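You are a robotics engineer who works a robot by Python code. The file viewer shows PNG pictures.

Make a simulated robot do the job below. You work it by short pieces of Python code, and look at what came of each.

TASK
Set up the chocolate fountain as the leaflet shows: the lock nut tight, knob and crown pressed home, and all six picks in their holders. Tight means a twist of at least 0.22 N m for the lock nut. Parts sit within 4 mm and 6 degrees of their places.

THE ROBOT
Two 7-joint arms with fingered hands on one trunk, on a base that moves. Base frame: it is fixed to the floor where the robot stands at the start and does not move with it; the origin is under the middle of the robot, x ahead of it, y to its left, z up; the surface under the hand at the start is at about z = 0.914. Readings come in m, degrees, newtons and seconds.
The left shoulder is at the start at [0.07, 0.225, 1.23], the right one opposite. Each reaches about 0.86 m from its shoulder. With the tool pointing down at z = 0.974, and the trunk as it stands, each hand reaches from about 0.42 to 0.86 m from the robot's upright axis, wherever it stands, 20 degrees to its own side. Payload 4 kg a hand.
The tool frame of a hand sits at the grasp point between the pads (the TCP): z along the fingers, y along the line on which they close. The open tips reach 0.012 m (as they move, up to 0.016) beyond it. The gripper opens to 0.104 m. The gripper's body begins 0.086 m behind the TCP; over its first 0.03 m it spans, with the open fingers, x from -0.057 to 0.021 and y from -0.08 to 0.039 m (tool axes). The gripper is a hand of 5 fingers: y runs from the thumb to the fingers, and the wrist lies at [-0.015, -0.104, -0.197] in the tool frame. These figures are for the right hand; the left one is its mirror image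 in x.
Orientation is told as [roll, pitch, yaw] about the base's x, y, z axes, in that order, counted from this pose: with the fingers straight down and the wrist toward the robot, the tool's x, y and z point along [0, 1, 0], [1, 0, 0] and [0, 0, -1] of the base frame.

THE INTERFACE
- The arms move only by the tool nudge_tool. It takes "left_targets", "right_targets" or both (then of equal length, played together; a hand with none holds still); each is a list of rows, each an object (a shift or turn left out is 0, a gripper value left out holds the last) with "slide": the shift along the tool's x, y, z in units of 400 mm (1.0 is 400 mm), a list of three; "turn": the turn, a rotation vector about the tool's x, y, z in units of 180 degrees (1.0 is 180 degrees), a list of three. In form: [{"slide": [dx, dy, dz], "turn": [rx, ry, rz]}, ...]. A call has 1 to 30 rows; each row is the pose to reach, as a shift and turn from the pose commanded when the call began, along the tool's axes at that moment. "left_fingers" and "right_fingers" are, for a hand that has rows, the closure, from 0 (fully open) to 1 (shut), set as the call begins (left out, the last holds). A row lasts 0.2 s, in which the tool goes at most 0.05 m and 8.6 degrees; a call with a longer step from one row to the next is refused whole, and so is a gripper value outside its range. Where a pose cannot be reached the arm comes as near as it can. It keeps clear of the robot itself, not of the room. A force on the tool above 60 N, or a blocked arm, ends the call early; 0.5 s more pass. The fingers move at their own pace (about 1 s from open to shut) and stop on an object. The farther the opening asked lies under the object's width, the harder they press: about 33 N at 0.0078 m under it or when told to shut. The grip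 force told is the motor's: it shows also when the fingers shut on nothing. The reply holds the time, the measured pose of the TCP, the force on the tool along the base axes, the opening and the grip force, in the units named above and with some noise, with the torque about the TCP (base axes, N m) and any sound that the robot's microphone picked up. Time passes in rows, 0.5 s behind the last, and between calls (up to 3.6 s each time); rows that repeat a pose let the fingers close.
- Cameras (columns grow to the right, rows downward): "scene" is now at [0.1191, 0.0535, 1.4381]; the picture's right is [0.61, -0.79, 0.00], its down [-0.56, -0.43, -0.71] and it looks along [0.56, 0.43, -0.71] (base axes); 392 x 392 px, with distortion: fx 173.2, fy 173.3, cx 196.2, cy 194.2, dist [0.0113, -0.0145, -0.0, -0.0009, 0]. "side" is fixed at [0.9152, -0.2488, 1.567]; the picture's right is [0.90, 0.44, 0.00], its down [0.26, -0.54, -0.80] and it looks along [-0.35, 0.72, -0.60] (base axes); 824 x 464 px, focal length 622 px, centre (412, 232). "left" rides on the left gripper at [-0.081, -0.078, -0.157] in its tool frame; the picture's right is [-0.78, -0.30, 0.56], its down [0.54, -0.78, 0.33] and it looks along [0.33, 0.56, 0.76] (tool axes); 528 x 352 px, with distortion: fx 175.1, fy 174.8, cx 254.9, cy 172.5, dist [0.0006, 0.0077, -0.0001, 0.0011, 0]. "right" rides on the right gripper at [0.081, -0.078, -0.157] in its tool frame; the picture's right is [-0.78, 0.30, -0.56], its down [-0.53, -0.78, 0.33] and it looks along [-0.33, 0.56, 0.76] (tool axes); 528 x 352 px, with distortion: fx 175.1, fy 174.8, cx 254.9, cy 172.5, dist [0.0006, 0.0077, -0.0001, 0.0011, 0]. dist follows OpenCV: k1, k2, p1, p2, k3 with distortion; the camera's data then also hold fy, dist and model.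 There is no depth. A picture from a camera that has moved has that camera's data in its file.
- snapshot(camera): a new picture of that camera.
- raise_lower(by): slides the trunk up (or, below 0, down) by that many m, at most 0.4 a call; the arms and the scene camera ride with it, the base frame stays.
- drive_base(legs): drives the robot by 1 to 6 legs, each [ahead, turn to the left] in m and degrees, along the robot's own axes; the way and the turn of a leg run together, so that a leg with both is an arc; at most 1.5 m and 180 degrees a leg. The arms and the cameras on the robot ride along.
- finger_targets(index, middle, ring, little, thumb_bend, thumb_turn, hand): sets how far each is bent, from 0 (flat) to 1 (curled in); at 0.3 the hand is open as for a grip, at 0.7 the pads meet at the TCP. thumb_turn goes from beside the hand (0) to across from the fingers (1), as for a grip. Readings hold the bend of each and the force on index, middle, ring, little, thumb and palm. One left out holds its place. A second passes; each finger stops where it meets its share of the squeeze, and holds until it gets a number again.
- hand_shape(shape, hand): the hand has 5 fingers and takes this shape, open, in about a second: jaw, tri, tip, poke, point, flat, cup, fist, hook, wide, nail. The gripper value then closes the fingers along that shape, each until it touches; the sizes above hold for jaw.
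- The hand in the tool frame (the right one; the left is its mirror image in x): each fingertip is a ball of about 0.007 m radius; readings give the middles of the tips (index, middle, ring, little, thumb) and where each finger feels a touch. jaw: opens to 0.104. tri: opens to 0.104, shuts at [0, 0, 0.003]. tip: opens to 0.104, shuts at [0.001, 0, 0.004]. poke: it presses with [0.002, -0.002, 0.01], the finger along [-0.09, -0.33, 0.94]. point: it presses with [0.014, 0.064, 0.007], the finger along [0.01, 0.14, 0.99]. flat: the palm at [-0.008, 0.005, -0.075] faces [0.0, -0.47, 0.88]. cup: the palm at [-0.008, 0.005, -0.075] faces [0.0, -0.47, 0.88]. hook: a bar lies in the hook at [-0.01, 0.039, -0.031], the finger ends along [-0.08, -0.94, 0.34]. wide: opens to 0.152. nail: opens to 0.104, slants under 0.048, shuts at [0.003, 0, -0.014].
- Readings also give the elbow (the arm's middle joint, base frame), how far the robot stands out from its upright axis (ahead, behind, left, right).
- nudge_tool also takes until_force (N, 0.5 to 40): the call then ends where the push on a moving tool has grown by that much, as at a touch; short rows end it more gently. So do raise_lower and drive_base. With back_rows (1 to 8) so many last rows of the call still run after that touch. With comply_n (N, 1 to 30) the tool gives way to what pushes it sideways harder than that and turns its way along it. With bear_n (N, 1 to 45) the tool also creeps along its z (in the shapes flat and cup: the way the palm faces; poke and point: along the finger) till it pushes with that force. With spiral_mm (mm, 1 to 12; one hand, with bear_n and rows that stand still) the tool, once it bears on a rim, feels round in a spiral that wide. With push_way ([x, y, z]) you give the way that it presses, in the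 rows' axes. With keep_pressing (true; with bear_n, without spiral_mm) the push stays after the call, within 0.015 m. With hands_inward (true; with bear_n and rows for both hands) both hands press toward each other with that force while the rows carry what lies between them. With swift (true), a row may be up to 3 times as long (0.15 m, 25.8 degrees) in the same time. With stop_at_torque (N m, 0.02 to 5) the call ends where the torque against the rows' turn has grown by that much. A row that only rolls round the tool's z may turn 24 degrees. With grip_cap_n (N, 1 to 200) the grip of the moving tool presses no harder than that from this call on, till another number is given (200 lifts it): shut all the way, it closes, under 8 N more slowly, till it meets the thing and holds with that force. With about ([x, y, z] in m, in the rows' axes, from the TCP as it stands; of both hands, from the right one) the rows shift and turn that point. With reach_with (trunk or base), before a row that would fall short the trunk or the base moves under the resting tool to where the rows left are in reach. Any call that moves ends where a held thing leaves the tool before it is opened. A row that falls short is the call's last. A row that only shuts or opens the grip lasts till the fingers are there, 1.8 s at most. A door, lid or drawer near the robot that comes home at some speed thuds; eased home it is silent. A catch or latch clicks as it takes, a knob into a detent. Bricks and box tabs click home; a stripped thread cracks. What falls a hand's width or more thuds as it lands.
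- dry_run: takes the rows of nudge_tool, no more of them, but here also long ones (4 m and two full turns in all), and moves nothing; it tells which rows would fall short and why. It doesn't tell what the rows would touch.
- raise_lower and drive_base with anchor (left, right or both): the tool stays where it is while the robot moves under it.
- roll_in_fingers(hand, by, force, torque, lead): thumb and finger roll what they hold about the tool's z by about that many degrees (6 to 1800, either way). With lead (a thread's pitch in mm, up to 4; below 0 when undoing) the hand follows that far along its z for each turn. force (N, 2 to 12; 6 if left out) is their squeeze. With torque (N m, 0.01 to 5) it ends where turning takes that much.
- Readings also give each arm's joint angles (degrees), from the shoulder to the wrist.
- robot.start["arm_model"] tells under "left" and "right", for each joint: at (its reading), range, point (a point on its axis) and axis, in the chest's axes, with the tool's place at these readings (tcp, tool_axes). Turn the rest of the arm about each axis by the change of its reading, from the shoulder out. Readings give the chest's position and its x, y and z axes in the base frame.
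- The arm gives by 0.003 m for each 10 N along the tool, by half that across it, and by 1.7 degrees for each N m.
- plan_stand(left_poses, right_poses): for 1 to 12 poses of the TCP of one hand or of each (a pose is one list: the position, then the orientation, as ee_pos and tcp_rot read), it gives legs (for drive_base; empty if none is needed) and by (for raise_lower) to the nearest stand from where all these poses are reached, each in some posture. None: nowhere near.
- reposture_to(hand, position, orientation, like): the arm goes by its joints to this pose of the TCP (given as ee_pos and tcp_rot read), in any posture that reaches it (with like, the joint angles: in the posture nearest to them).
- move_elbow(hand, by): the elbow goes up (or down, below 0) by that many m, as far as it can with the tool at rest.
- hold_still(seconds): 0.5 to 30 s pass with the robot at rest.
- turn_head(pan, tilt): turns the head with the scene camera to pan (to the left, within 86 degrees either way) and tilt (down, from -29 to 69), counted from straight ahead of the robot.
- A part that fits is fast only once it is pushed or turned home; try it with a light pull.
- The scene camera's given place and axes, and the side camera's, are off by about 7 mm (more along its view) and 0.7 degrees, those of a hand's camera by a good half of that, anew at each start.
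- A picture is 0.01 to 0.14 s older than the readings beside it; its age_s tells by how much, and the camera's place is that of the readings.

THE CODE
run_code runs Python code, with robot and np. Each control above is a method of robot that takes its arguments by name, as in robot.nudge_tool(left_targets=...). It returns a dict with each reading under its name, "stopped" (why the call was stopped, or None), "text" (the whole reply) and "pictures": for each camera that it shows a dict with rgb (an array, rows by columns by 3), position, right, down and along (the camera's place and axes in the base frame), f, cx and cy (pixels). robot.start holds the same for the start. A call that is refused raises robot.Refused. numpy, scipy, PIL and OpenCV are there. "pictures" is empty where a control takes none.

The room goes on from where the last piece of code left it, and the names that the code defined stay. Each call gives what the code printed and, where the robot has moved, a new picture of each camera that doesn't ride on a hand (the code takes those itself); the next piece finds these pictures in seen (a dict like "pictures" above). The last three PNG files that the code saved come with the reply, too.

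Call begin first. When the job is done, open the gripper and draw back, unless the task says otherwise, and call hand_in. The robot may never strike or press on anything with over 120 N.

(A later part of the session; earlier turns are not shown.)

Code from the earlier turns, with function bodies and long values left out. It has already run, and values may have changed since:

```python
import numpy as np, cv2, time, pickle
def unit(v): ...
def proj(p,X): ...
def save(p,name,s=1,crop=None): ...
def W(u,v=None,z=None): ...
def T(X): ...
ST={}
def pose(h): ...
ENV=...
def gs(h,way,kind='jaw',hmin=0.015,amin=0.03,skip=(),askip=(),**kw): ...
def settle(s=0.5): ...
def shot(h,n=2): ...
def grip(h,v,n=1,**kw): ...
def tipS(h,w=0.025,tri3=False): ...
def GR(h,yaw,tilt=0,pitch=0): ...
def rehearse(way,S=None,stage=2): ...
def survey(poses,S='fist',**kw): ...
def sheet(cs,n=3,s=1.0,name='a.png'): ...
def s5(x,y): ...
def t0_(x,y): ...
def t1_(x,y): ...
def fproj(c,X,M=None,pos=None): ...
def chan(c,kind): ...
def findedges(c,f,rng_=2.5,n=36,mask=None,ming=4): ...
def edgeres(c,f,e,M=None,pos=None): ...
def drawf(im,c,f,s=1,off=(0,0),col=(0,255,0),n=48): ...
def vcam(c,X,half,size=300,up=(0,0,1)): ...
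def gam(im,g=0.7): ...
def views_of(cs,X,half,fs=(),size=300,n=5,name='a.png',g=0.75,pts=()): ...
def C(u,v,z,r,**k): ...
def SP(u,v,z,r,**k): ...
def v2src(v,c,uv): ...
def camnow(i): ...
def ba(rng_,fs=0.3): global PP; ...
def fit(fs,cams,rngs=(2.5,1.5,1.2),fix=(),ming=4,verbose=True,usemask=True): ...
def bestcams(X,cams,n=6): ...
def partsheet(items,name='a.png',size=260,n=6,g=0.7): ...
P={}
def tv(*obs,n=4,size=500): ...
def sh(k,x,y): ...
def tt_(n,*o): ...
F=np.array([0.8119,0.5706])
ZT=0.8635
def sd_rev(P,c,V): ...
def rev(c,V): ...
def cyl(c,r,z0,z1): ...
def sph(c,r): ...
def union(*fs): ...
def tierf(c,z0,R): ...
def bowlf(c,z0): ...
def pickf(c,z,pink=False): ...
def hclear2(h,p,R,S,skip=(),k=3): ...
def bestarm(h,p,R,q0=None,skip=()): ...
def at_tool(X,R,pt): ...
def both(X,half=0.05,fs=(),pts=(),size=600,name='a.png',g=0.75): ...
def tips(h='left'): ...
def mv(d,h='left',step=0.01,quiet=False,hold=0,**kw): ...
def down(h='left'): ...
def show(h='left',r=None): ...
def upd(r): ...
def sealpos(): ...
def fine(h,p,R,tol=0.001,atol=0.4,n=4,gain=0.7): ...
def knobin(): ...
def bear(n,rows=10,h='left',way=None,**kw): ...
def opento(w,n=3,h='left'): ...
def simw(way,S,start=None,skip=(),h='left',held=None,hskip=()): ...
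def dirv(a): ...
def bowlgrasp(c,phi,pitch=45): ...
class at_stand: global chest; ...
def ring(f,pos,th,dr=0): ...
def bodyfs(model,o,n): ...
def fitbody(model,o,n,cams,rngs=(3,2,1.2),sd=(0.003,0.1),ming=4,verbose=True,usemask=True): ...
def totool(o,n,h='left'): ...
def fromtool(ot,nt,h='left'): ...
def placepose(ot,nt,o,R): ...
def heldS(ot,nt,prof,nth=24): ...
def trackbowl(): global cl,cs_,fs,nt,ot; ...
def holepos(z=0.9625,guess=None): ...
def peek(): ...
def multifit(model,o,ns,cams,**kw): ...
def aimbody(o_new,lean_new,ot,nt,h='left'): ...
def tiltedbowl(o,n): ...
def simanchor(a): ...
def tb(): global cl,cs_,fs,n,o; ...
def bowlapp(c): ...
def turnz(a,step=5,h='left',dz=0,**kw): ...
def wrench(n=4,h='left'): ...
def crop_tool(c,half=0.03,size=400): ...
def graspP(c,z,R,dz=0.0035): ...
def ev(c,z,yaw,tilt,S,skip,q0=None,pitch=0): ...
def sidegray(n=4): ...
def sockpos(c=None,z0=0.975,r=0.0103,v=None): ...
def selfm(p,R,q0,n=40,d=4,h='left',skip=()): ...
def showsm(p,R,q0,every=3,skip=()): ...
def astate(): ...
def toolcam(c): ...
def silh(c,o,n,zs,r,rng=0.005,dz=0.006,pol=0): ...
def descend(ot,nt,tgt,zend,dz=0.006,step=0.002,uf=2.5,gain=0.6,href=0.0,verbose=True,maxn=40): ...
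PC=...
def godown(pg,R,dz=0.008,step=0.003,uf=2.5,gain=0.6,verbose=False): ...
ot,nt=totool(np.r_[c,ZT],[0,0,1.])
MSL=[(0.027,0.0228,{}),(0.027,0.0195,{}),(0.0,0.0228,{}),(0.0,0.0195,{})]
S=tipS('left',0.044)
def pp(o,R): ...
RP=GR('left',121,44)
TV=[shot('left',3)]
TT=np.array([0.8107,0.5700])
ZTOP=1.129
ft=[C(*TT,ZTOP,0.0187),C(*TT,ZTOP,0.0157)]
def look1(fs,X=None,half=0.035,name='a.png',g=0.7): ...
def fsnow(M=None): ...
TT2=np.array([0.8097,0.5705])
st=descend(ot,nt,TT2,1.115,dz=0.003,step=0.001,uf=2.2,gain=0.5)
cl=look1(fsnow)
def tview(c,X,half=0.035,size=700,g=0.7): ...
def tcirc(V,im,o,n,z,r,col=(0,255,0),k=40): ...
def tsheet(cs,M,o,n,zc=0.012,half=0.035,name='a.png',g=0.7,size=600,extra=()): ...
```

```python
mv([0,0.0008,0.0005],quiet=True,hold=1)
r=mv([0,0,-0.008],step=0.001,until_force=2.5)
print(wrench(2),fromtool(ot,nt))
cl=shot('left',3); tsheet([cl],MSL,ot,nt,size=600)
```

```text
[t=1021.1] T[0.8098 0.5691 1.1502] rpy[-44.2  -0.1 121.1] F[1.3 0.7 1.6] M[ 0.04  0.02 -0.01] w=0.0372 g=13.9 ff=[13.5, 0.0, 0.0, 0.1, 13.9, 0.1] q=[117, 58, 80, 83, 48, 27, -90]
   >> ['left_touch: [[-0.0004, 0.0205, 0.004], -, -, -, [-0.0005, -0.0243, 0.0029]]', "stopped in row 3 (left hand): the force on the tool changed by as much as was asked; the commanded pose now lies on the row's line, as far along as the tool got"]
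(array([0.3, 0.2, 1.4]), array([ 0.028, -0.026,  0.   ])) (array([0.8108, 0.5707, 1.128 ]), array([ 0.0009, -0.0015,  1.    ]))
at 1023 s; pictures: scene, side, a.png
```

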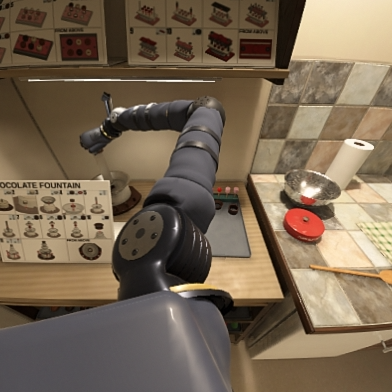

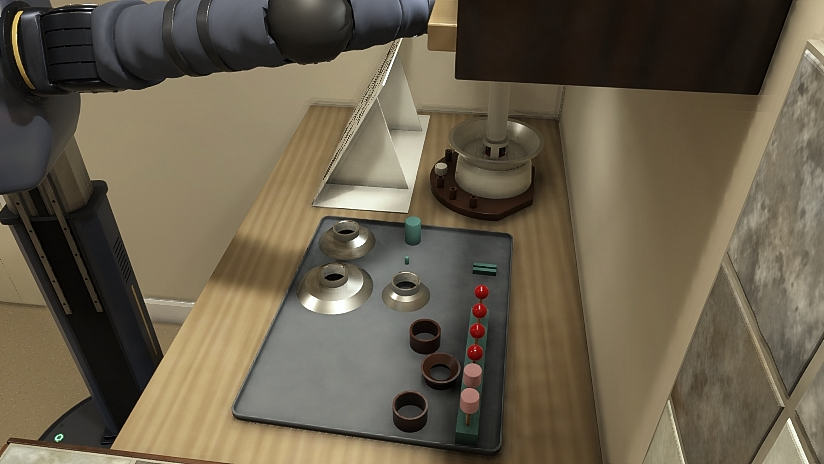

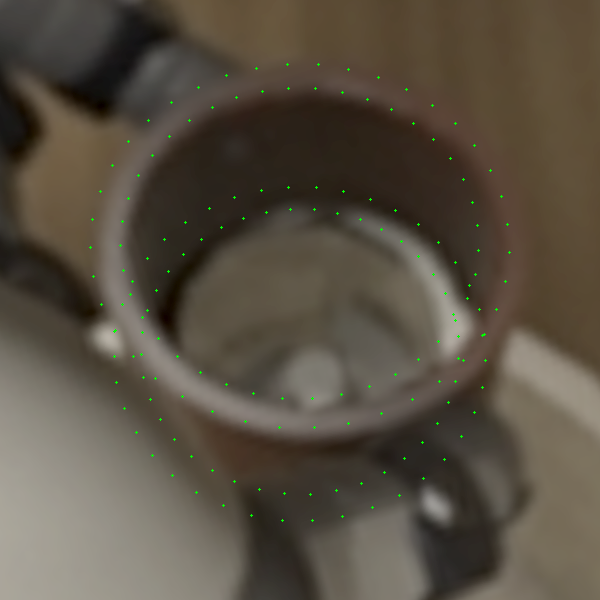

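```python
mv([0,0,0.0025],quiet=True,hold=1)
cl=shot('left',4); print(wrench(1),fromtool(ot,nt))
# refit the sleeve in the tool frame on a picture without the tube
def tfit(c,M,o,n,rngs=(2,1.2,1.0),sd=(0.002,0.05),pols=None,verbose=True):
    p,R=c['tp'],c['tR']; cc=dict(toolcam(c)); 
    cc.update(position=p+R@cc['position'],right=R@cc['right'],down=R@cc['down'],along=R@cc['along'])
    oo,nn,fs=fitbody(M,T(p+R@o),T(R@n),[cc],rngs=rngs,sd=sd,verbose=verbose,usemask=False)
    return R.T@(W(oo)-p),R.T@W(nn)
MSF=[(0.027,0.0228,{}),(0.027,0.0195,{'pol':-1,'arc':(0,80)}),(0.0,0.0195,{'pol':1,'arc':(0,70)})]
o2,n2=tfit(TV[2],MSF,ot+np.array([0.0005,-0.001,0]),nt); print(o2-ot,n2,nt)
tsheet([TV[2],cl],MSL,o2,n2,size=700,half=0.03)
```

```text
(array([-0.3,  0.2,  0.4]), array([ 0.047, -0.016,  0.   ])) (array([0.8089, 0.5704, 1.1296]), array([0.0015, 0.0009, 1.    ]))
body [0.7637 0.5637 1.1396] lean deg (u,v) [ 0.5 -0.2] n 79 med 0.11
[-0.0019 -0.0025 -0.0019] [-0.6994 -0.0072 -0.7147] [-0.6972 -0.     -0.7169]
at 1024 s; pictures: scene, side, a.png
```

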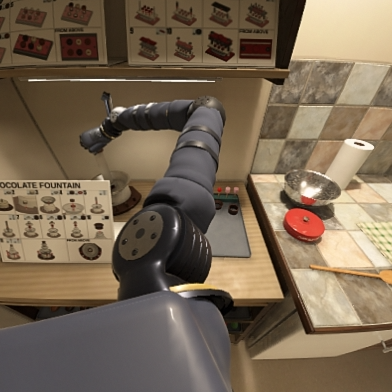

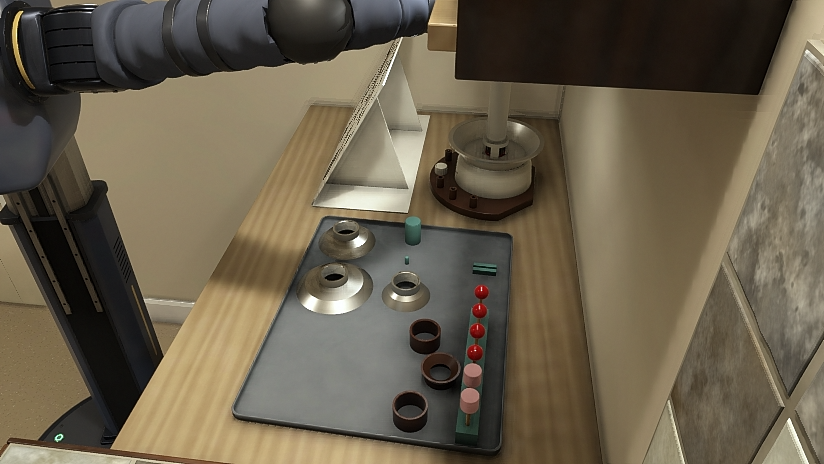

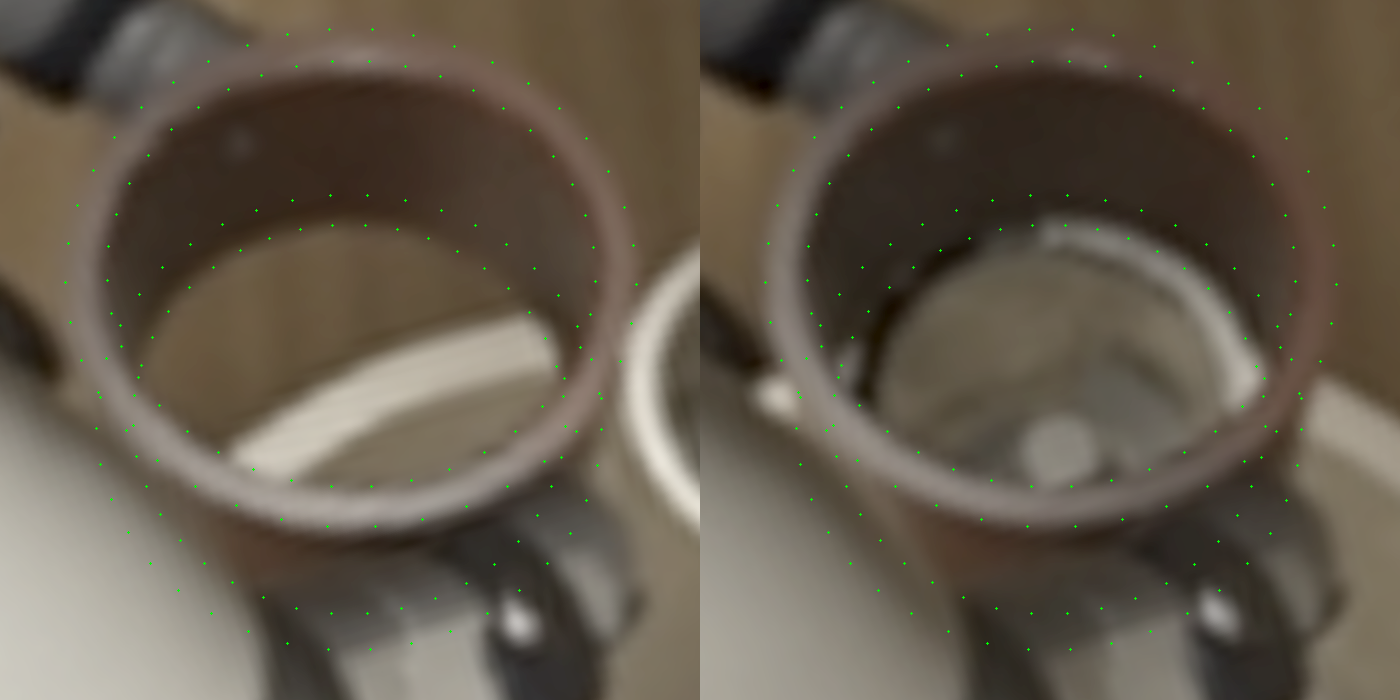

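```python
mv([0,0.0018,0.0003],quiet=True,hold=1)
c1=shot('left',3); print(fromtool(ot,nt))
o,n=fromtool(ot,nt); e=np.array([0.8089,0.5722])-o[:2]
r=mv([e[0]*0.6,e[1]*0.6,-0.001],quiet=True)
r=mv([0,0,-0.009],step=0.001,until_force=2.2)
print(wrench(2),fromtool(ot,nt))
c2=shot('left',3); tsheet([c1,c2],MSL[3:],o2,n2,size=700,half=0.03)
```

```text
(array([0.8102, 0.5721, 1.1296]), array([0.0015, 0.0009, 1.    ]))
[t=1028.0] T[0.8076 0.5714 1.1436] rpy[-44.1   0.  121.1] F[ 0.5 -0.2 -0.5] M[0.03 0.02 0.03] w=0.0373 g=13.8 ff=[13.6, 0.0, 0.0, 0.1, 13.6, 0.0] q=[116, 58, 81, 83, 48, 26, -89]
   >> ['left_touch: [[0.0002, 0.0205, 0.0036], -, -, -, [0.0005, -0.0238, 0.0029]]']
(array([ 0.2, -0.1,  0.1]), array([-0.006,  0.013, -0.03 ])) (array([0.8088, 0.5732, 1.1213]), array([0.0015, 0.0009, 1.    ]))
at 1030 s; pictures: scene, side, a.png
```

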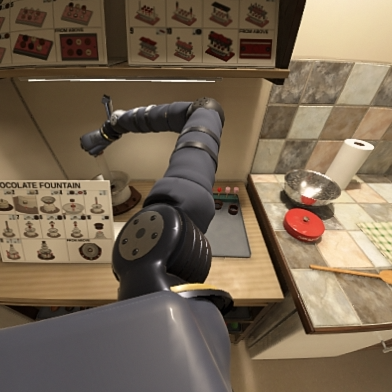

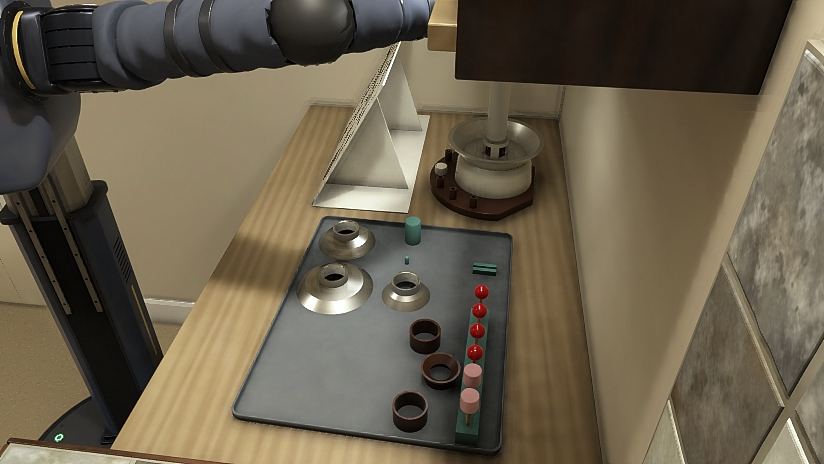

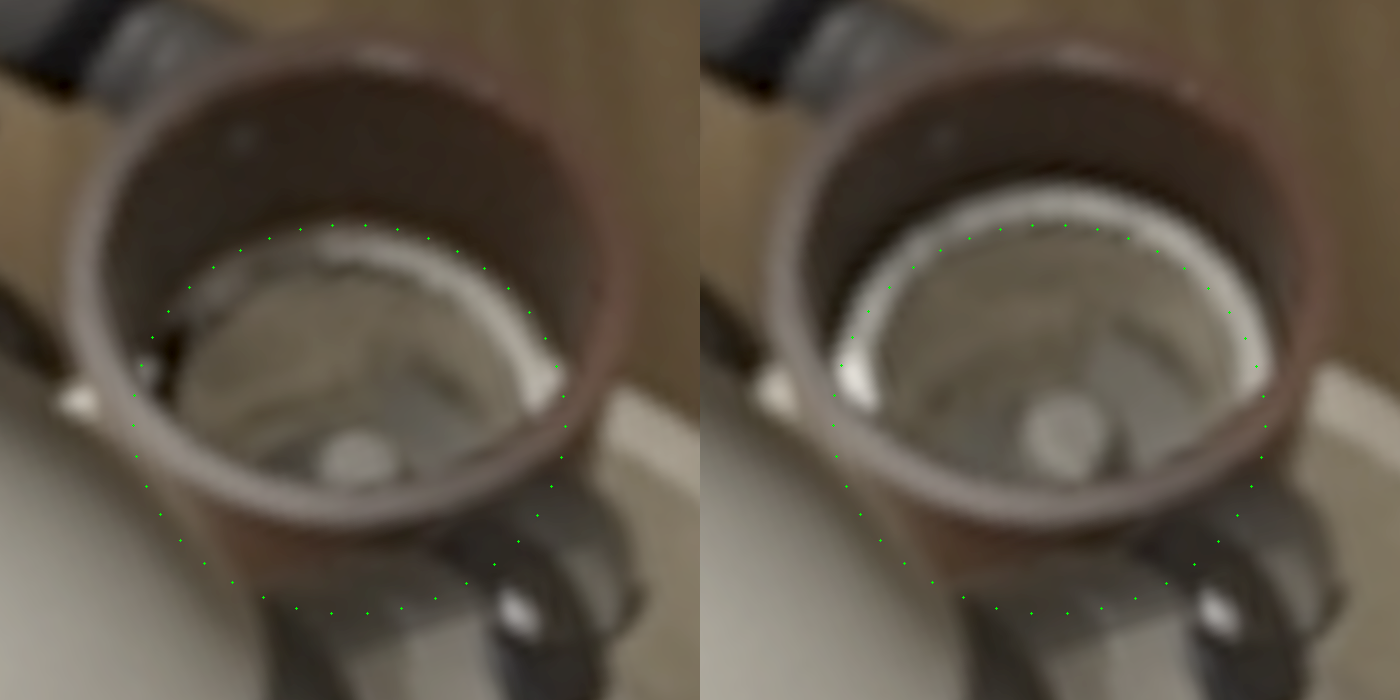

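```python
tg=np.array([0.8095,0.5728])
st=descend(ot,nt,tg,1.085,dz=0.009,step=0.003,uf=3.0,gain=0.5)
if not st:
    c1=shot('left',2)
    st=descend(ot,nt,tg,0.975,dz=0.016,step=0.004,uf=3.5,gain=0.5)
print(st,wrench(2)); astate()
o,n=fromtool(ot,nt)
cl,cs_=both(np.r_[F,0.99],0.07,bodyfs(MSL[:3],o,n),size=700)
```

```text
o [0.8089 0.5732 1.1213] e [ 0.6 -0.4] F [0.4 0.4 0.3] M [-0.01 -0.02  0.02] 0.0363
  o [0.8106 0.5725 1.1112] e [-1.1  0.3] F [-0.5 -0.3 -0.7] M [0.02 0.   0.03] 0.037
  o [0.8092 0.5719 1.1033] e [0.3 0.9] F [ 0.2 -0.6  0.8] M [-0.01 -0.04  0.03] 0.037
  o [0.8097 0.5728 1.0936] e [-0.2  0. ] F [-0.1  0.4 -0.1] M [ 0.04 -0.01  0.03] 0.0367
  o [0.8113 0.5724 1.0854] e [-1.8  0.4] F [ 0.   0.3 -0.8] M [ 0.01 -0.    0.03] 0.0368
  o [0.8113 0.5724 1.0855] e [-1.8  0.4] F [-0.8 -0.2  0.4] M [ 0.02 -0.03  0.01] 0.0372
  o [0.8089 0.5725 1.0686] e [0.6 0.3] F [-0.3  0.   0.2] M [0.01 0.05 0.02] 0.0372
  o [0.8079 0.574  1.0532] e [ 1.6 -1.2] F [ 0.1 -0.6 -0.4] M [-0.01  0.01  0.01] 0.0372
  o [0.8099 0.5737 1.0375] e [-0.4 -0.9] F [-0.3 -1.2 -0.6] M [0.   0.   0.03] 0.0371
  o [0.8081 0.5717 1.0213] e [1.4 1.1] F [ 0.2  1.3 -0.4] M [-0.02 -0.   -0.01] 0.0376
  o [0.809  0.5732 1.0048] e [ 0.5 -0.4] F [ 0.   0.6 -0.7] M [-0.01 -0.03 -0.01] 0.0367
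  o [0.8106 0.5729 0.9884] e [-1.1 -0.1] F [ 0.4 -0.4  0. ] M [ 0.02 -0.01  0.01] 0.0369
  o [0.81   0.5732 0.9743] e [-0.5 -0.4] F [-0.9 -0.  -0.2] M [0.03 0.01 0.  ] 0.0372
False (array([0.3, 0. , 0.4]), array([-0.013,  0.01 , -0.01 ]))
   stand [  0.038   0.221 -76.4     1.26 ] elb [0.595 0.157 1.255] (0.0859, 'leaflet', 16) [91, 65, 114, 78, 39, 16, -70]
at 1053 s; pictures: scene, side, a.png
```

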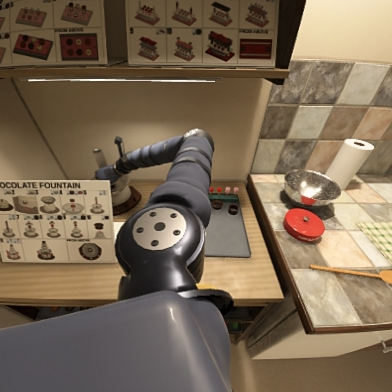

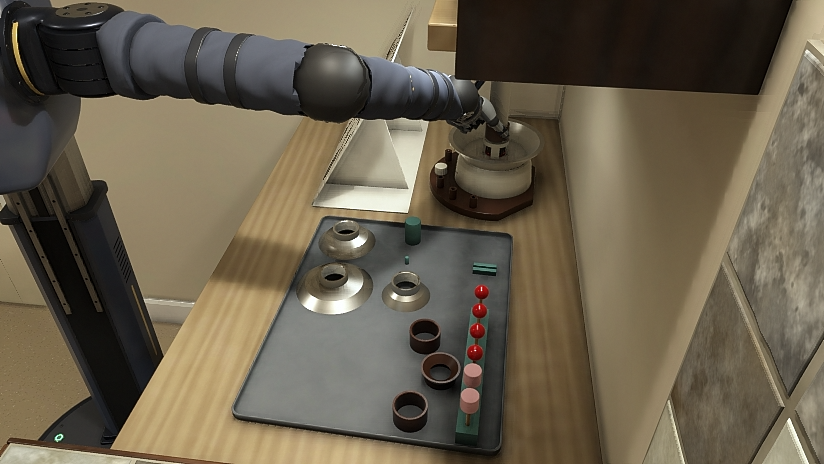

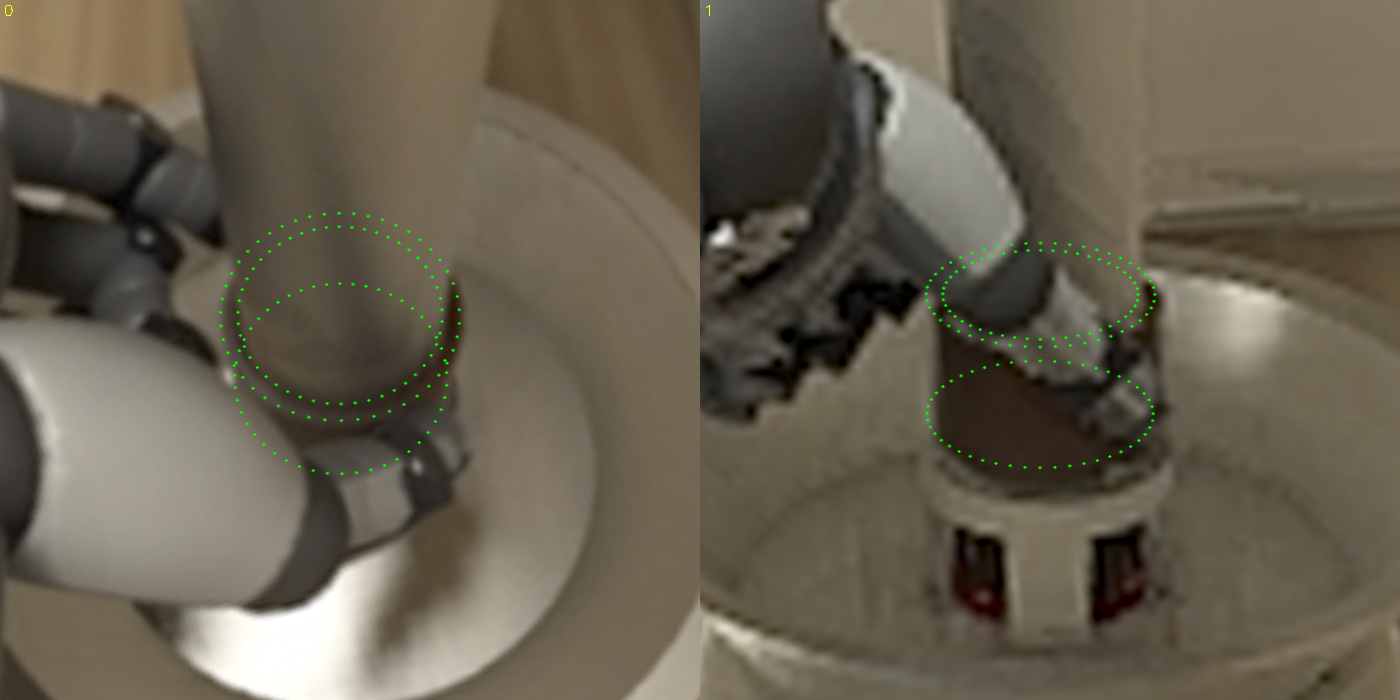

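```python
st=descend(ot,nt,tg,0.960,dz=0.005,step=0.0015,uf=3.0,gain=0.5); print(st,wrench(2),fromtool(ot,nt))
def release_back(w=0.060,d=0.05,up=0.0,skip=()):
    global S
    opento(w-0.010,3); opento(w,3); S=tipS('left',w)
    settle(); p,R=pose('left'); hz=R[:,2].copy(); 
    gs('left',[(p-hz*d+[0,0,up],R)],S,hmin=0.002,step=0.008,skip=skip,until_force=4)
ENV['sA']=cyl(F,0.023,0.968,0.995)
release_back()
cl,cs_=both(np.r_[F,1.0],0.08,bodyfs(MSL[:3],np.r_[F,0.968],[0,0,1]),size=700)
```

```text
o [0.81   0.5731 0.9743] e [-0.5 -0.3] F [-0.2 -0.3  0.4] M [0.03 0.01 0.01] 0.0369
  o [0.809  0.572  0.9708] e [0.5 0.8] F [0.4 0.6 1. ] M [-0.01  0.01  0.  ] 0.0372
[t=1056.5] T[0.8078 0.5703 0.9926] rpy[-44.   0. 121.] F[-0.4  0.1  0.8] M[ 0.03 -0.    0.01] w=0.0374 g=14.1 ff=[13.6, 0.0, 0.1, 0.0, 13.6, 0.0] q=[90, 65, 116, 78, 39, 16, -69]
   >> ['left_touch: [[-0.0003, 0.0211, 0.0038], -, -, -, [0.0003, -0.0236, 0.0031]]', "stopped in row 3 (left hand): the force on the tool changed by as much as was asked; the commanded pose now lies on the row's line, as far along as the tool got"]
True (array([-0.1, -0.3,  1.7]), array([ 0.031, -0.016,  0.005])) (array([0.8089, 0.5718, 0.9705]), array([0.003 , 0.0018, 1.    ]))
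[t=1062.9] T[0.7787 0.5537 1.0273] rpy[-44.2  -0.1 121.1] F[0.3 0.3 0.1] M[ 0.04 -0.    0.05] w=0.0602 g=0.0 ff=[0.1, 0.0, 0.0, 0.0, 0.0, 0.0] q=[105, 59, 104, 90, 41, 11, -77]
   sim ((0.0069, 'sA', 57), (0.0749, 'leaflet', 17), np.float64(0.0), array([105.,  59., 104.,  89.,  41.,  12., -77.])) now arm (0.0729, 'leaflet', 17)
at 1064 s; pictures: scene, side, a.png
```

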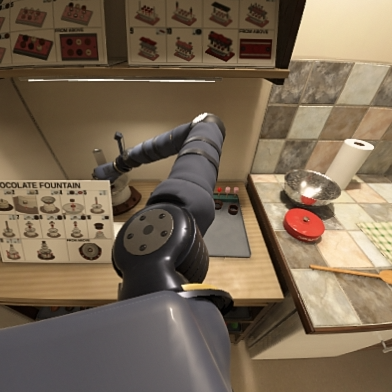

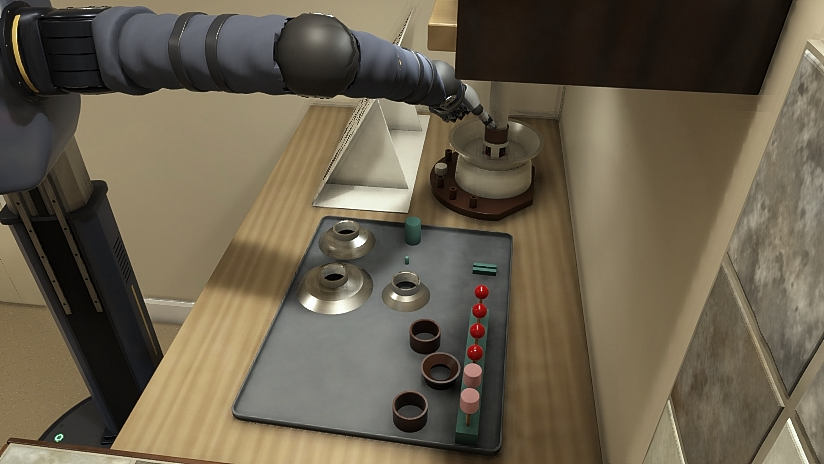

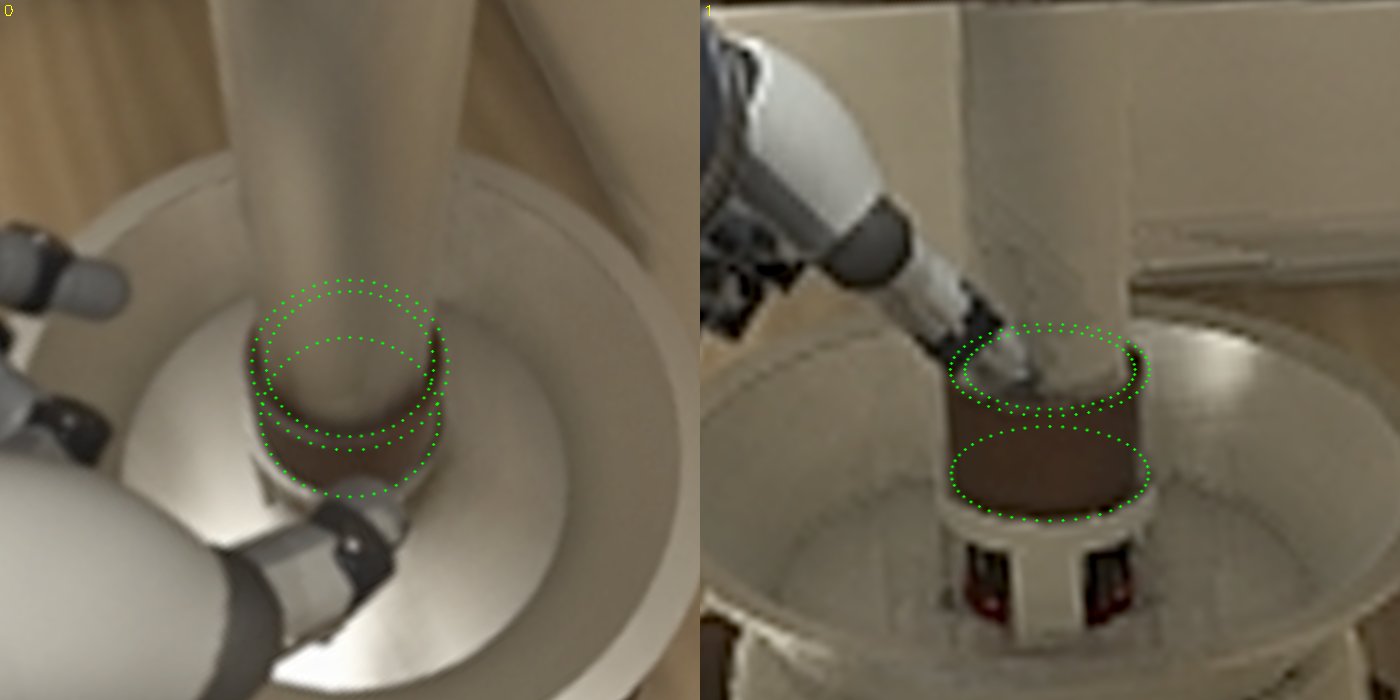

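```python
ENV['sA']=cyl(F,0.023,0.969,0.996)
print({k:[(f['x'].round(4).tolist()) for f in P[k]] for k in('tL','tM','tS','crown')})
c=np.array(PC['tL']); RS=GR('left',112,45); pg=graspP(c,ZT+0.0285,RS)
way=[(W(0.735,0.45,1.05),GR('left',118,45)),(W(0.64,0.30,1.0),RS),(pg+W(-0.01,-0.005,0.045),RS)]
settle(); st=simw(way,S); simw([(pg+W(0,0,0.02),RS),(pg,RS)],S,start=st,skip=('tL',))
gs('left',way[:2],S,hmin=0.012,step=0.02,astep=4); astate()
settle(); gs('left',way[2:],S,hmin=0.012,step=0.02,astep=4); astate()
cl=shot('left',3); cs_=shot('side',3)
def MTI(R): return [(0.032,0.0235,{}),(0.032,0.0197,{}),(0.022,0.0237,{}),(0.0,R,{})]
views_of([cl,cs_],np.r_[c,0.88],0.08,bodyfs(MTI(0.064),np.r_[c,ZT],[0,0,1]),700,2)
```

```text
{'tL': [[0.5586, 0.2205, 0.8951, 0.0197], [0.5586, 0.2205, 0.8953, 0.0197], [0.5586, 0.2205, 0.8631, 0.0639]], 'tM': [[0.5541, 0.3441, 0.895, 0.0237], [0.5541, 0.3441, 0.8953, 0.0201], [0.5541, 0.3441, 0.8626, 0.0519]], 'tS': [[0.6791, 0.2159, 0.8946, 0.0197], [0.6791, 0.2159, 0.8946, 0.0197], [0.6791, 0.2159, 0.8628, 0.0399]], 'crown': [[0.7497, 0.0523, 0.8847, 0.028], [0.7497, 0.0523, 0.8644, 0.0235]]}
[0.735 0.45  1.05 ] hand (0.0274, 'tube', 28) arm (0.0779, 'leaflet') obj (9,) err 0.0 [110, 40, 105, 110, 42, 5, -77] min|q6| 5
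[0.64 0.3  1.  ] hand (0.0425, 'leaflet', 43) arm (0.132, 'shelf') obj (9,) err 0.0 [100, 12, 124, 130, 53, 2, -66] min|q6| 0
[0.546 0.215 0.939] hand (0.0365, 'tL', 28) arm (0.1331, 'cstuff') obj (9,) err 0.0 [86, -20, 132, 132, 60, 21, -44] min|q6| 2
[0.556 0.22  0.914] hand (0.0386, 'tray', 46) arm (0.1186, 'cstuff') obj (9,) err 0.0002 [82, -17, 133, 128, 61, 20, -43] min|q6| 20
[0.556 0.22  0.894] hand (0.0186, 'tray', 46) arm (0.1113, 'cstuff') obj (9,) err 0.0 [79, -17, 133, 125, 61, 20, -41] min|q6| 20
[t=1068.2] T[0.6373 0.3016 1.    ] rpy[-45.    0.2 112.1] F[-0.2  0.3  0.2] M[-0.02  0.02  0.  ] w=0.0602 g=0.0 ff=[0.0, 0.0, 0.1, 0.1, 0.0, 0.1] q=[101, 12, 124, 131, 50, 0, -63]
   sim ((0.0284, 'tube', 28), (0.0786, 'leaflet', 17), np.float64(0.0), array([100.,  12., 124., 130.,  53.,   2., -66.])) now arm (0.1959, 'tL', 17)
   stand [  0.038   0.221 -76.4     1.26 ] elb [ 0.428 -0.079  1.309] (0.1959, 'tL', 17) [101, 12, 124, 131, 50, 0, -63]
[t=1070.6] T[0.5489 0.2126 0.9369] rpy[-45.1   0.1 112.1] F[ 0.3 -0.   0.5] M[ 0.02 -0.01  0.  ] w=0.0602 g=0.1 ff=[0.0, 0.0, 0.0, 0.0, 0.0, 0.1] q=[90, -16, 136, 131, 48, 17, -34]
   sim ((0.0365, 'tL', 28), (0.1331, 'cstuff', 12), np.float64(0.0), array([ 86., -19., 133., 132.,  58.,  20., -42.])) now arm (0.1321, 'cstuff', 12)
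   stand [  0.038   0.221 -76.4     1.26 ] elb [ 0.265 -0.123  1.238] (0.1321, 'cstuff', 12) [90, -16, 136, 131, 48, 17, -34]
at 1072 s; pictures: scene, side, a.png
```

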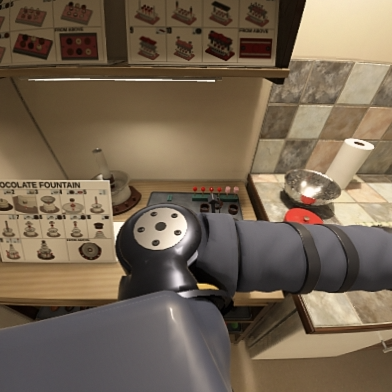

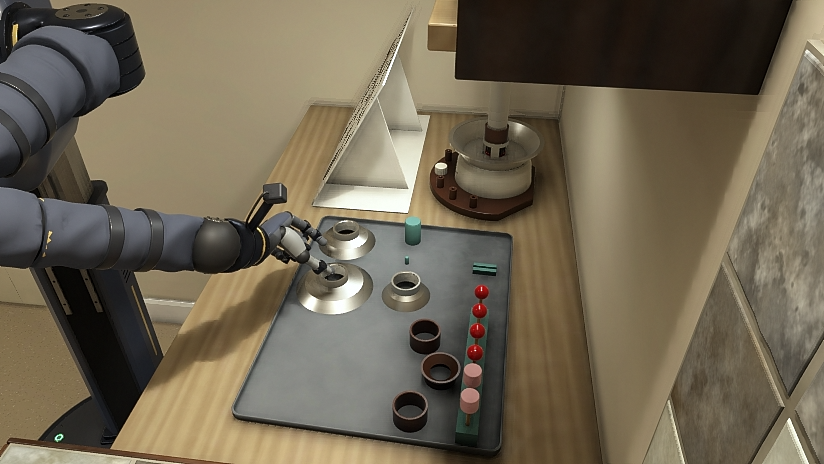

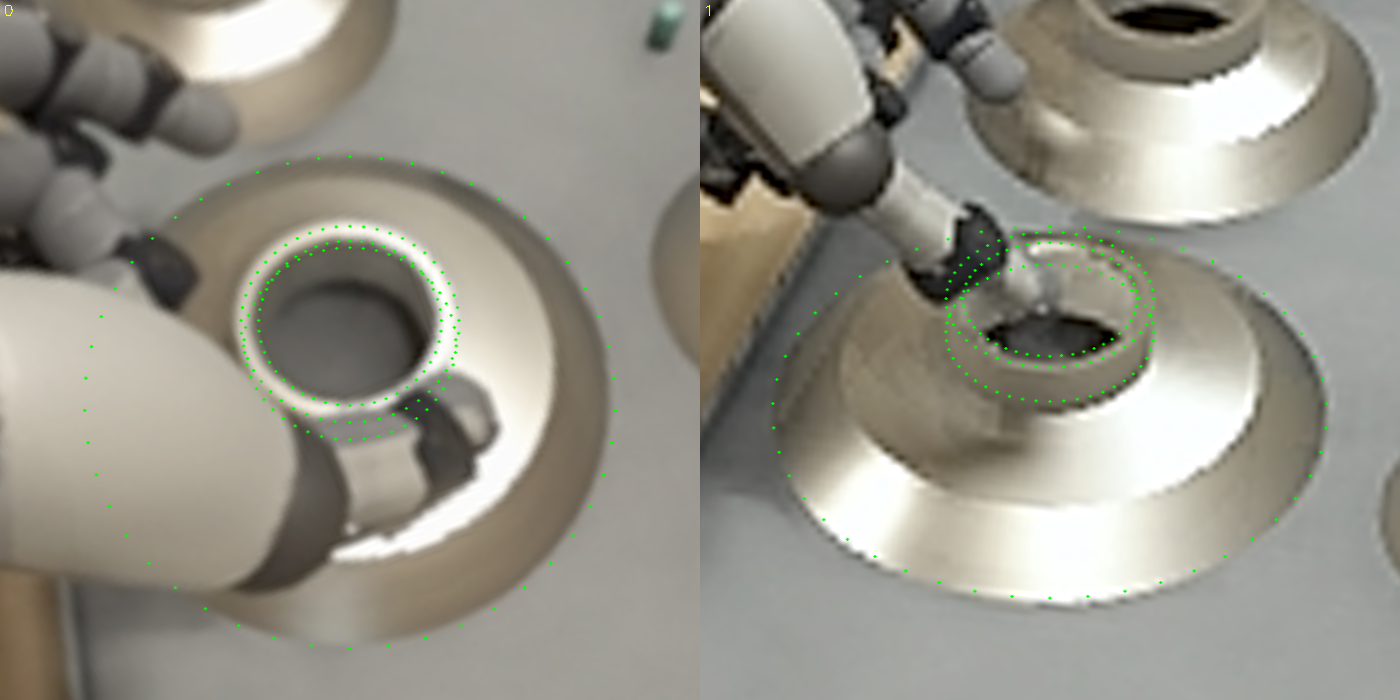

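```python
pg=graspP(c,ZT+0.028,RS)
settle(); gs('left',[(pg+[0,0,0.022],RS)],S,hmin=0.003,step=0.008)
st=godown(pg,RS,verbose=True)
if st: mv([0,0,0.001])
tp=tips(); print(tp[[0,4]],tp[[0,4]].mean(0))
grip('left',1.0,7,grip_cap_n=7); show()
grip('left',1.0,3,grip_cap_n=18); show()
cl,cs_=both(np.r_[c,0.885],0.07,bodyfs(MTI(0.064),np.r_[c,ZT],[0,0,1]),size=600)
```

```text
[t=1073.1] T[0.556  0.2208 0.9172] rpy[-45.1   0.1 111.9] F[0.5 0.3 0.9] M[-0.01 -0.02  0.  ] w=0.0602 g=0.2 ff=[0.0, 0.0, 0.0, 0.1, 0.0, 0.0] q=[88, -12, 138, 129, 43, 13, -28]
   sim ((0.0151, 'tL', 28), (0.1187, 'cstuff', 11), np.float64(0.0), array([ 86., -14., 137., 128.,  49.,  15., -33.])) now arm (0.1206, 'cstuff', 11)
  e [  0.8  -1.5 -22.5] F [ 0.4  0.7 -0.1] [0.1, 0.0, 0.0, 0.1, 0.0, 0.1]
  e [  0.2  -0.6 -16.3] F [-0.2 -0.2 -0.4] [0.1, 0.1, 0.1, 0.0, 0.0, 0.1]
  e [ 0.1  0.2 -7.1] F [ 1.  -0.2  0.2] [0.0, 0.0, 0.0, 0.1, 0.1, 0.0]
  e [-0.7 -0.7 -0. ] F [ 0.3 -0.3  0.6] [0.1, 0.0, 0.0, 0.1, 0.0, 0.0]
  end err [-0.7 -0.7 -0. ]
[[0.5453 0.2564 0.8909]
 [0.5732 0.1857 0.8924]] [0.5593 0.2211 0.8916]
[t=1080.8] T[0.5571 0.2202 0.8938] rpy[-45.1   0.1 112. ] F[ 0.7  0.1 -0.2] M[ 0.03 -0.01  0.02] w=0.0407 g=6.6 ff=[6.4, 0.0, 0.1, 0.0, 6.4, 0.0] q=[87, -9, 142, 125, 28, 11, -12]
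   >> ['left_touch: [[-0.0003, 0.0224, 0.0027], -, -, -, [-0.0003, -0.0243, 0.0041]]']
[t=1081.8] T[0.557  0.2203 0.894 ] rpy[-45.1   0.1 112. ] F[-0.  -1.   0.7] M[ 0.02 -0.04 -0.02] w=0.0372 g=18.0 ff=[17.7, 0.0, 0.1, 0.0, 17.7, 0.0] q=[87, -9, 142, 125, 28, 11, -12]
   >> ['left_touch: [[0.0009, 0.0219, 0.0027], -, -, -, [0.0, -0.0239, 0.0031]]']
at 1083 s; pictures: scene, side, a.png
```

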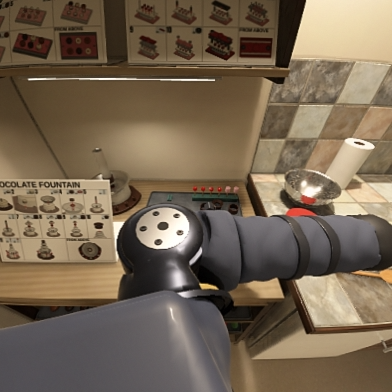

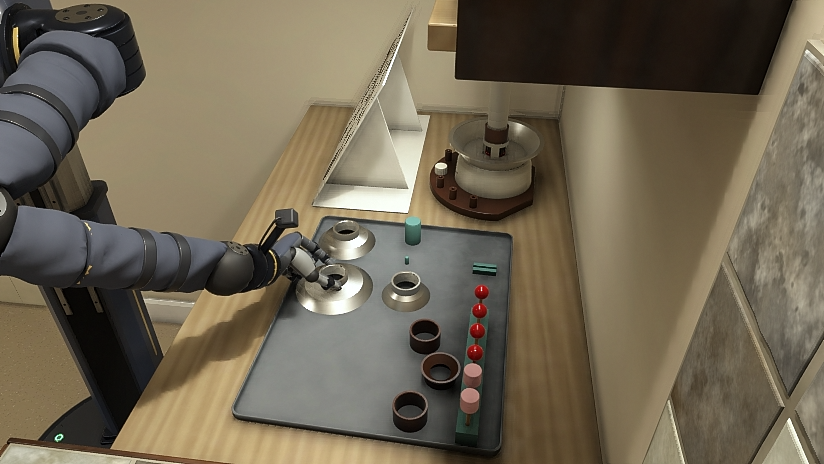

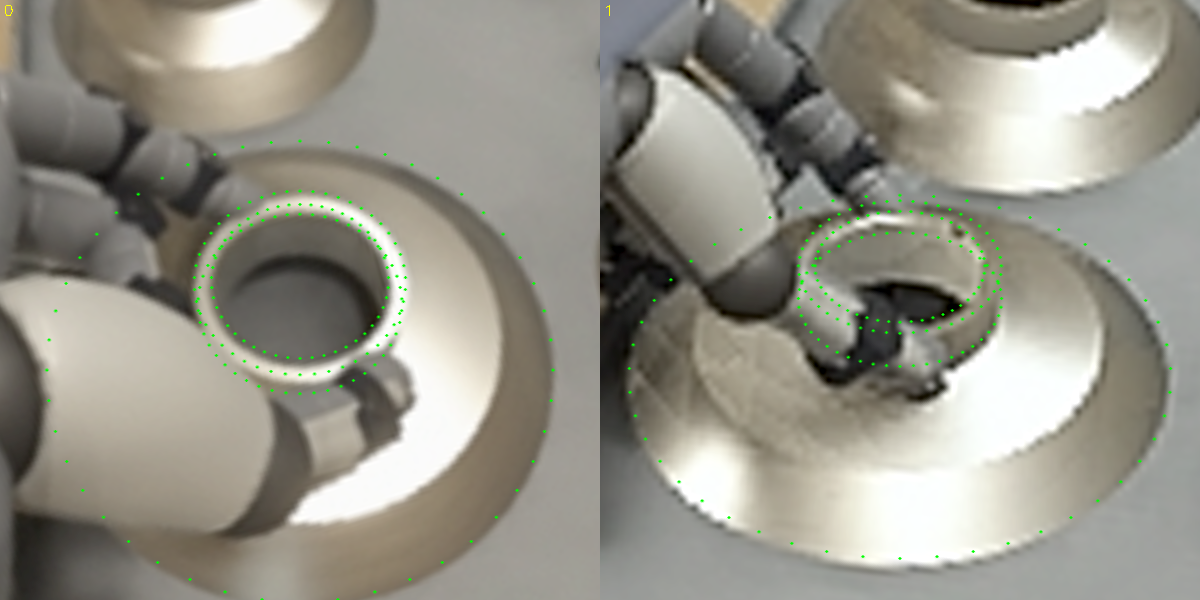

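```python
ENV.pop('tL',None)
settle(); ot,nt=totool(np.r_[c+[0.0005,-0.0017],ZT],[0,0,1.]); print(ot,nt)
mv([0,0,0.012],step=0.004,quiet=True,until_force=5); mv([0.01,0,0.05],step=0.01); print(wrench(2))
cl=shot('left',3); cs_=shot('side',3); o,n=fromtool(ot,nt)
def MTF(R): return [(0.032,0.0237,{}),(0.032,0.0197,{}),(0.0,R,{})]
o,n,fs=fitbody(MTF(0.064),o,n,[cl,cs_],rngs=(2,1.2,1.0),sd=(0.002,0.05)); print(totool(o,n))
views_of([cl,cs_],o+[0,0,0.015],0.075,bodyfs(MTF(0.064)+[(0.012,0.0197,{})],o,n),700,2)
o2,n2=tfit(cl,MTF(0.064),ot,nt); print(o2,n2)
```

```text
[ 0.0206 -0.0022  0.0227] [-0.7083 -0.0017 -0.7059]
[t=1086.1] T[0.5667 0.2194 0.9564] rpy[-45.1   0.1 112. ] F[ 0.1 -0.3 -0.5] M[-0.01 -0.02  0.01] w=0.0372 g=18.2 ff=[17.7, 0.0, 0.0, 0.0, 17.7, 0.1] q=[98, -6, 139, 132, 4, 11, 2]
   >> ['left_touch: [[0.001, 0.0219, 0.0031], -, -, -, [0.0009, -0.0233, 0.003]]']
(array([-0.4,  0.4, -1. ]), array([-0.013, -0.006,  0.   ]))
body [0.5685 0.2205 0.9223] lean deg (u,v) [ 0.2 -0.2] n 217 med 0.42
(array([0.0226, 0.0004, 0.0252]), array([-0.7097, -0.0063, -0.7045]))
body [0.5684 0.2198 0.9244] lean deg (u,v) [ 1.3 -0.1] n 131 med 0.21
[ 0.0213 -0.0002  0.0235] [-0.7229 -0.0119 -0.6908]
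at 1088 s; pictures: scene, side, a.png
```

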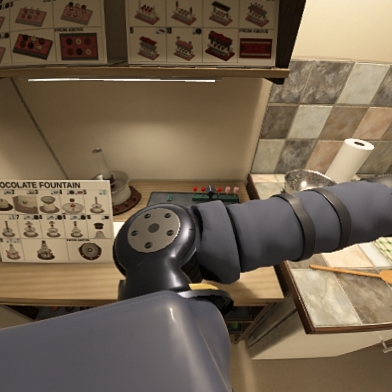

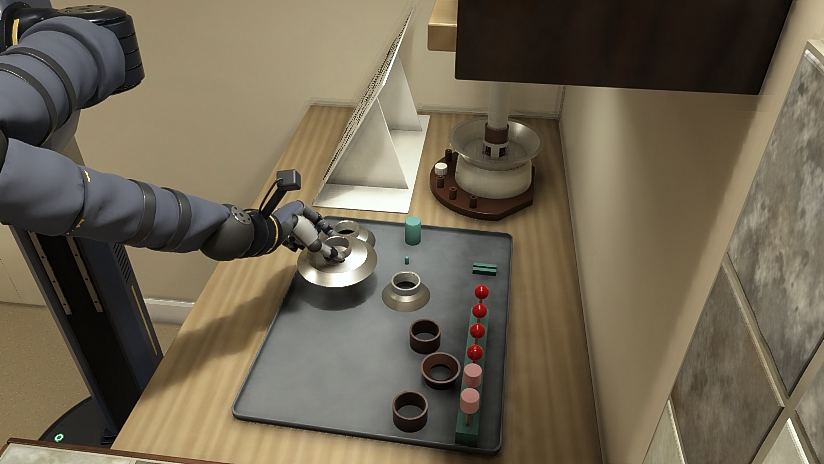

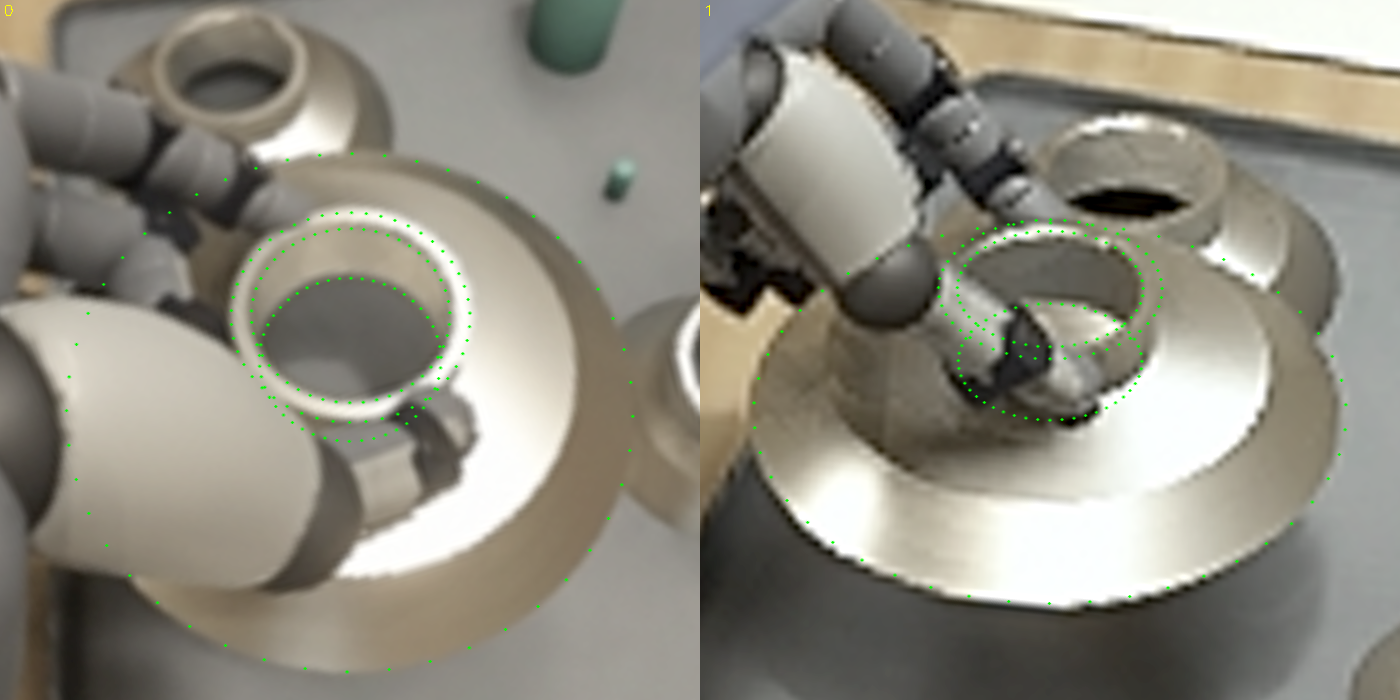

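```python
ot=np.array([0.0217,-0.0003,0.024]); nt=unit([-0.712,-0.006,-0.702]); cref=cl
S=tipS('left',0.044); HS=heldS(ot,nt,[(0.064,0),(0.053,0.011),(0.024,0.032)])
RP=GR('left',121,45)
def carry(way,hmin=0.012):
    settle(); simw(way,S,held=HS)
    for w in way:
        settle(); gs('left',[w],S,hmin=hmin,step=0.018,astep=4,quiet=True)
        if ST['left_elbow'][2]>1.345: upd(robot.move_elbow(hand='left',by=1.30-ST['left_elbow'][2]))
        astate()
    show()
carry([pp([0.66,0.28,0.99],GR('left',116,45)),pp([0.735,0.39,1.08],RP),pp([0.76,0.46,1.137],RP),pp([*TT,1.137],RP)])
descend(ot,nt,TT,1.1205,dz=0.006,uf=2.2,href=0.012)
MTN=[(0.032,0.0237,{}),(0.032,0.0197,{}),(0.012,0.0197,{})]
cl=shot('left',4); o,n=fromtool(ot,nt); print(o,n)
tsheet([cref,cl],MTN,ot,nt,zc=0.02,size=700,half=0.03,g=1.0,extra=[(ZTOP-o[2],0.0187),(ZTOP-o[2],0.0157)])
```

```text
[0.658 0.28  1.022] hand (0.0848, 'tS', 57) arm (0.1505, 'cstuff') obj (0.0361, 'tS') err 0.0 [107, 11, 122, 126, -6, 12, -10] min|q6| 10
[0.733 0.389 1.112] hand (0.0769, 'leaflet', 45) arm (0.1118, 'shelf') obj (0.0803, 'leaflet') err 0.0 [123, 29, 100, 113, -15, 18, -24] min|q6| 12
[0.758 0.459 1.169] hand (0.0223, 'shelf', 17) arm (0.0623, 'shelf') obj (0.0394, 'tube') err 0.0 [137, 35, 87, 105, -19, 20, -33] min|q6| 18
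[0.809 0.569 1.169] hand (0.0222, 'shelf', 17) arm (0.0287, 'shelf') obj (0.008, 'tube') err 0.0 [152, 51, 74, 84, -20, 22, -41] min|q6| 19
   stand [  0.038   0.221 -76.4     1.263] elb [ 0.404 -0.093  1.303] (0.196, 'cstuff', 8) [99, 7, 118, 125, 35, 15, -47]
   stand [  0.038   0.221 -76.4     1.258] elb [ 0.494 -0.032  1.298] (0.1292, 'shelf', 17) [98, 26, 95, 112, 57, 28, -84]
   stand [  0.038   0.221 -76.4     1.26 ] elb [0.533 0.029 1.34 ] (0.0668, 'shelf', 17) [108, 37, 84, 105, 54, 28, -93]
   stand [  0.038   0.221 -76.4     1.261] elb [0.583 0.129 1.324] (0.0465, 'shelf', 15) [112, 57, 78, 84, 56, 31, -95]
[t=1101.2] T[0.8095 0.5672 1.1722] rpy[-45.3   0.1 121.2] F[ 0.2  0.2 -1.4] M[-0.04  0.    0.01] w=0.037 g=18.3 ff=[17.4, 0.0, 0.1, 0.1, 17.6, 0.0] q=[112, 57, 78, 84, 56, 31, -95]
   >> ['left_touch: [[0.0006, 0.0232, 0.0028], -, -, -, [0.0011, -0.0234, 0.0029]]']
  o [0.8112 0.568  1.1396] e [-0.6  2. ] F [ 0.1  0.3 -0.8] M [ 0.03 -0.02 -0.02] 0.037
  o [0.8102 0.5679 1.1326] e [0.5 2.1] F [-0.5 -0.  -1.4] M [0.02 0.02 0.02] 0.037
  o [0.81   0.57   1.1267] e [0.6 0. ] F [-0.4  0.9 -0.8] M [0.01 0.03 0.03] 0.0361
  o [0.8105 0.5698 1.121 ] e [0.2 0.2] F [ 0.4 -0.4 -0.6] M [ 0.   -0.02 -0.01] 0.0361
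[0.8105 0.5698 1.1209] [ 0.0038 -0.0027  1.    ]
at 1107 s; pictures: scene, side, a.png
```

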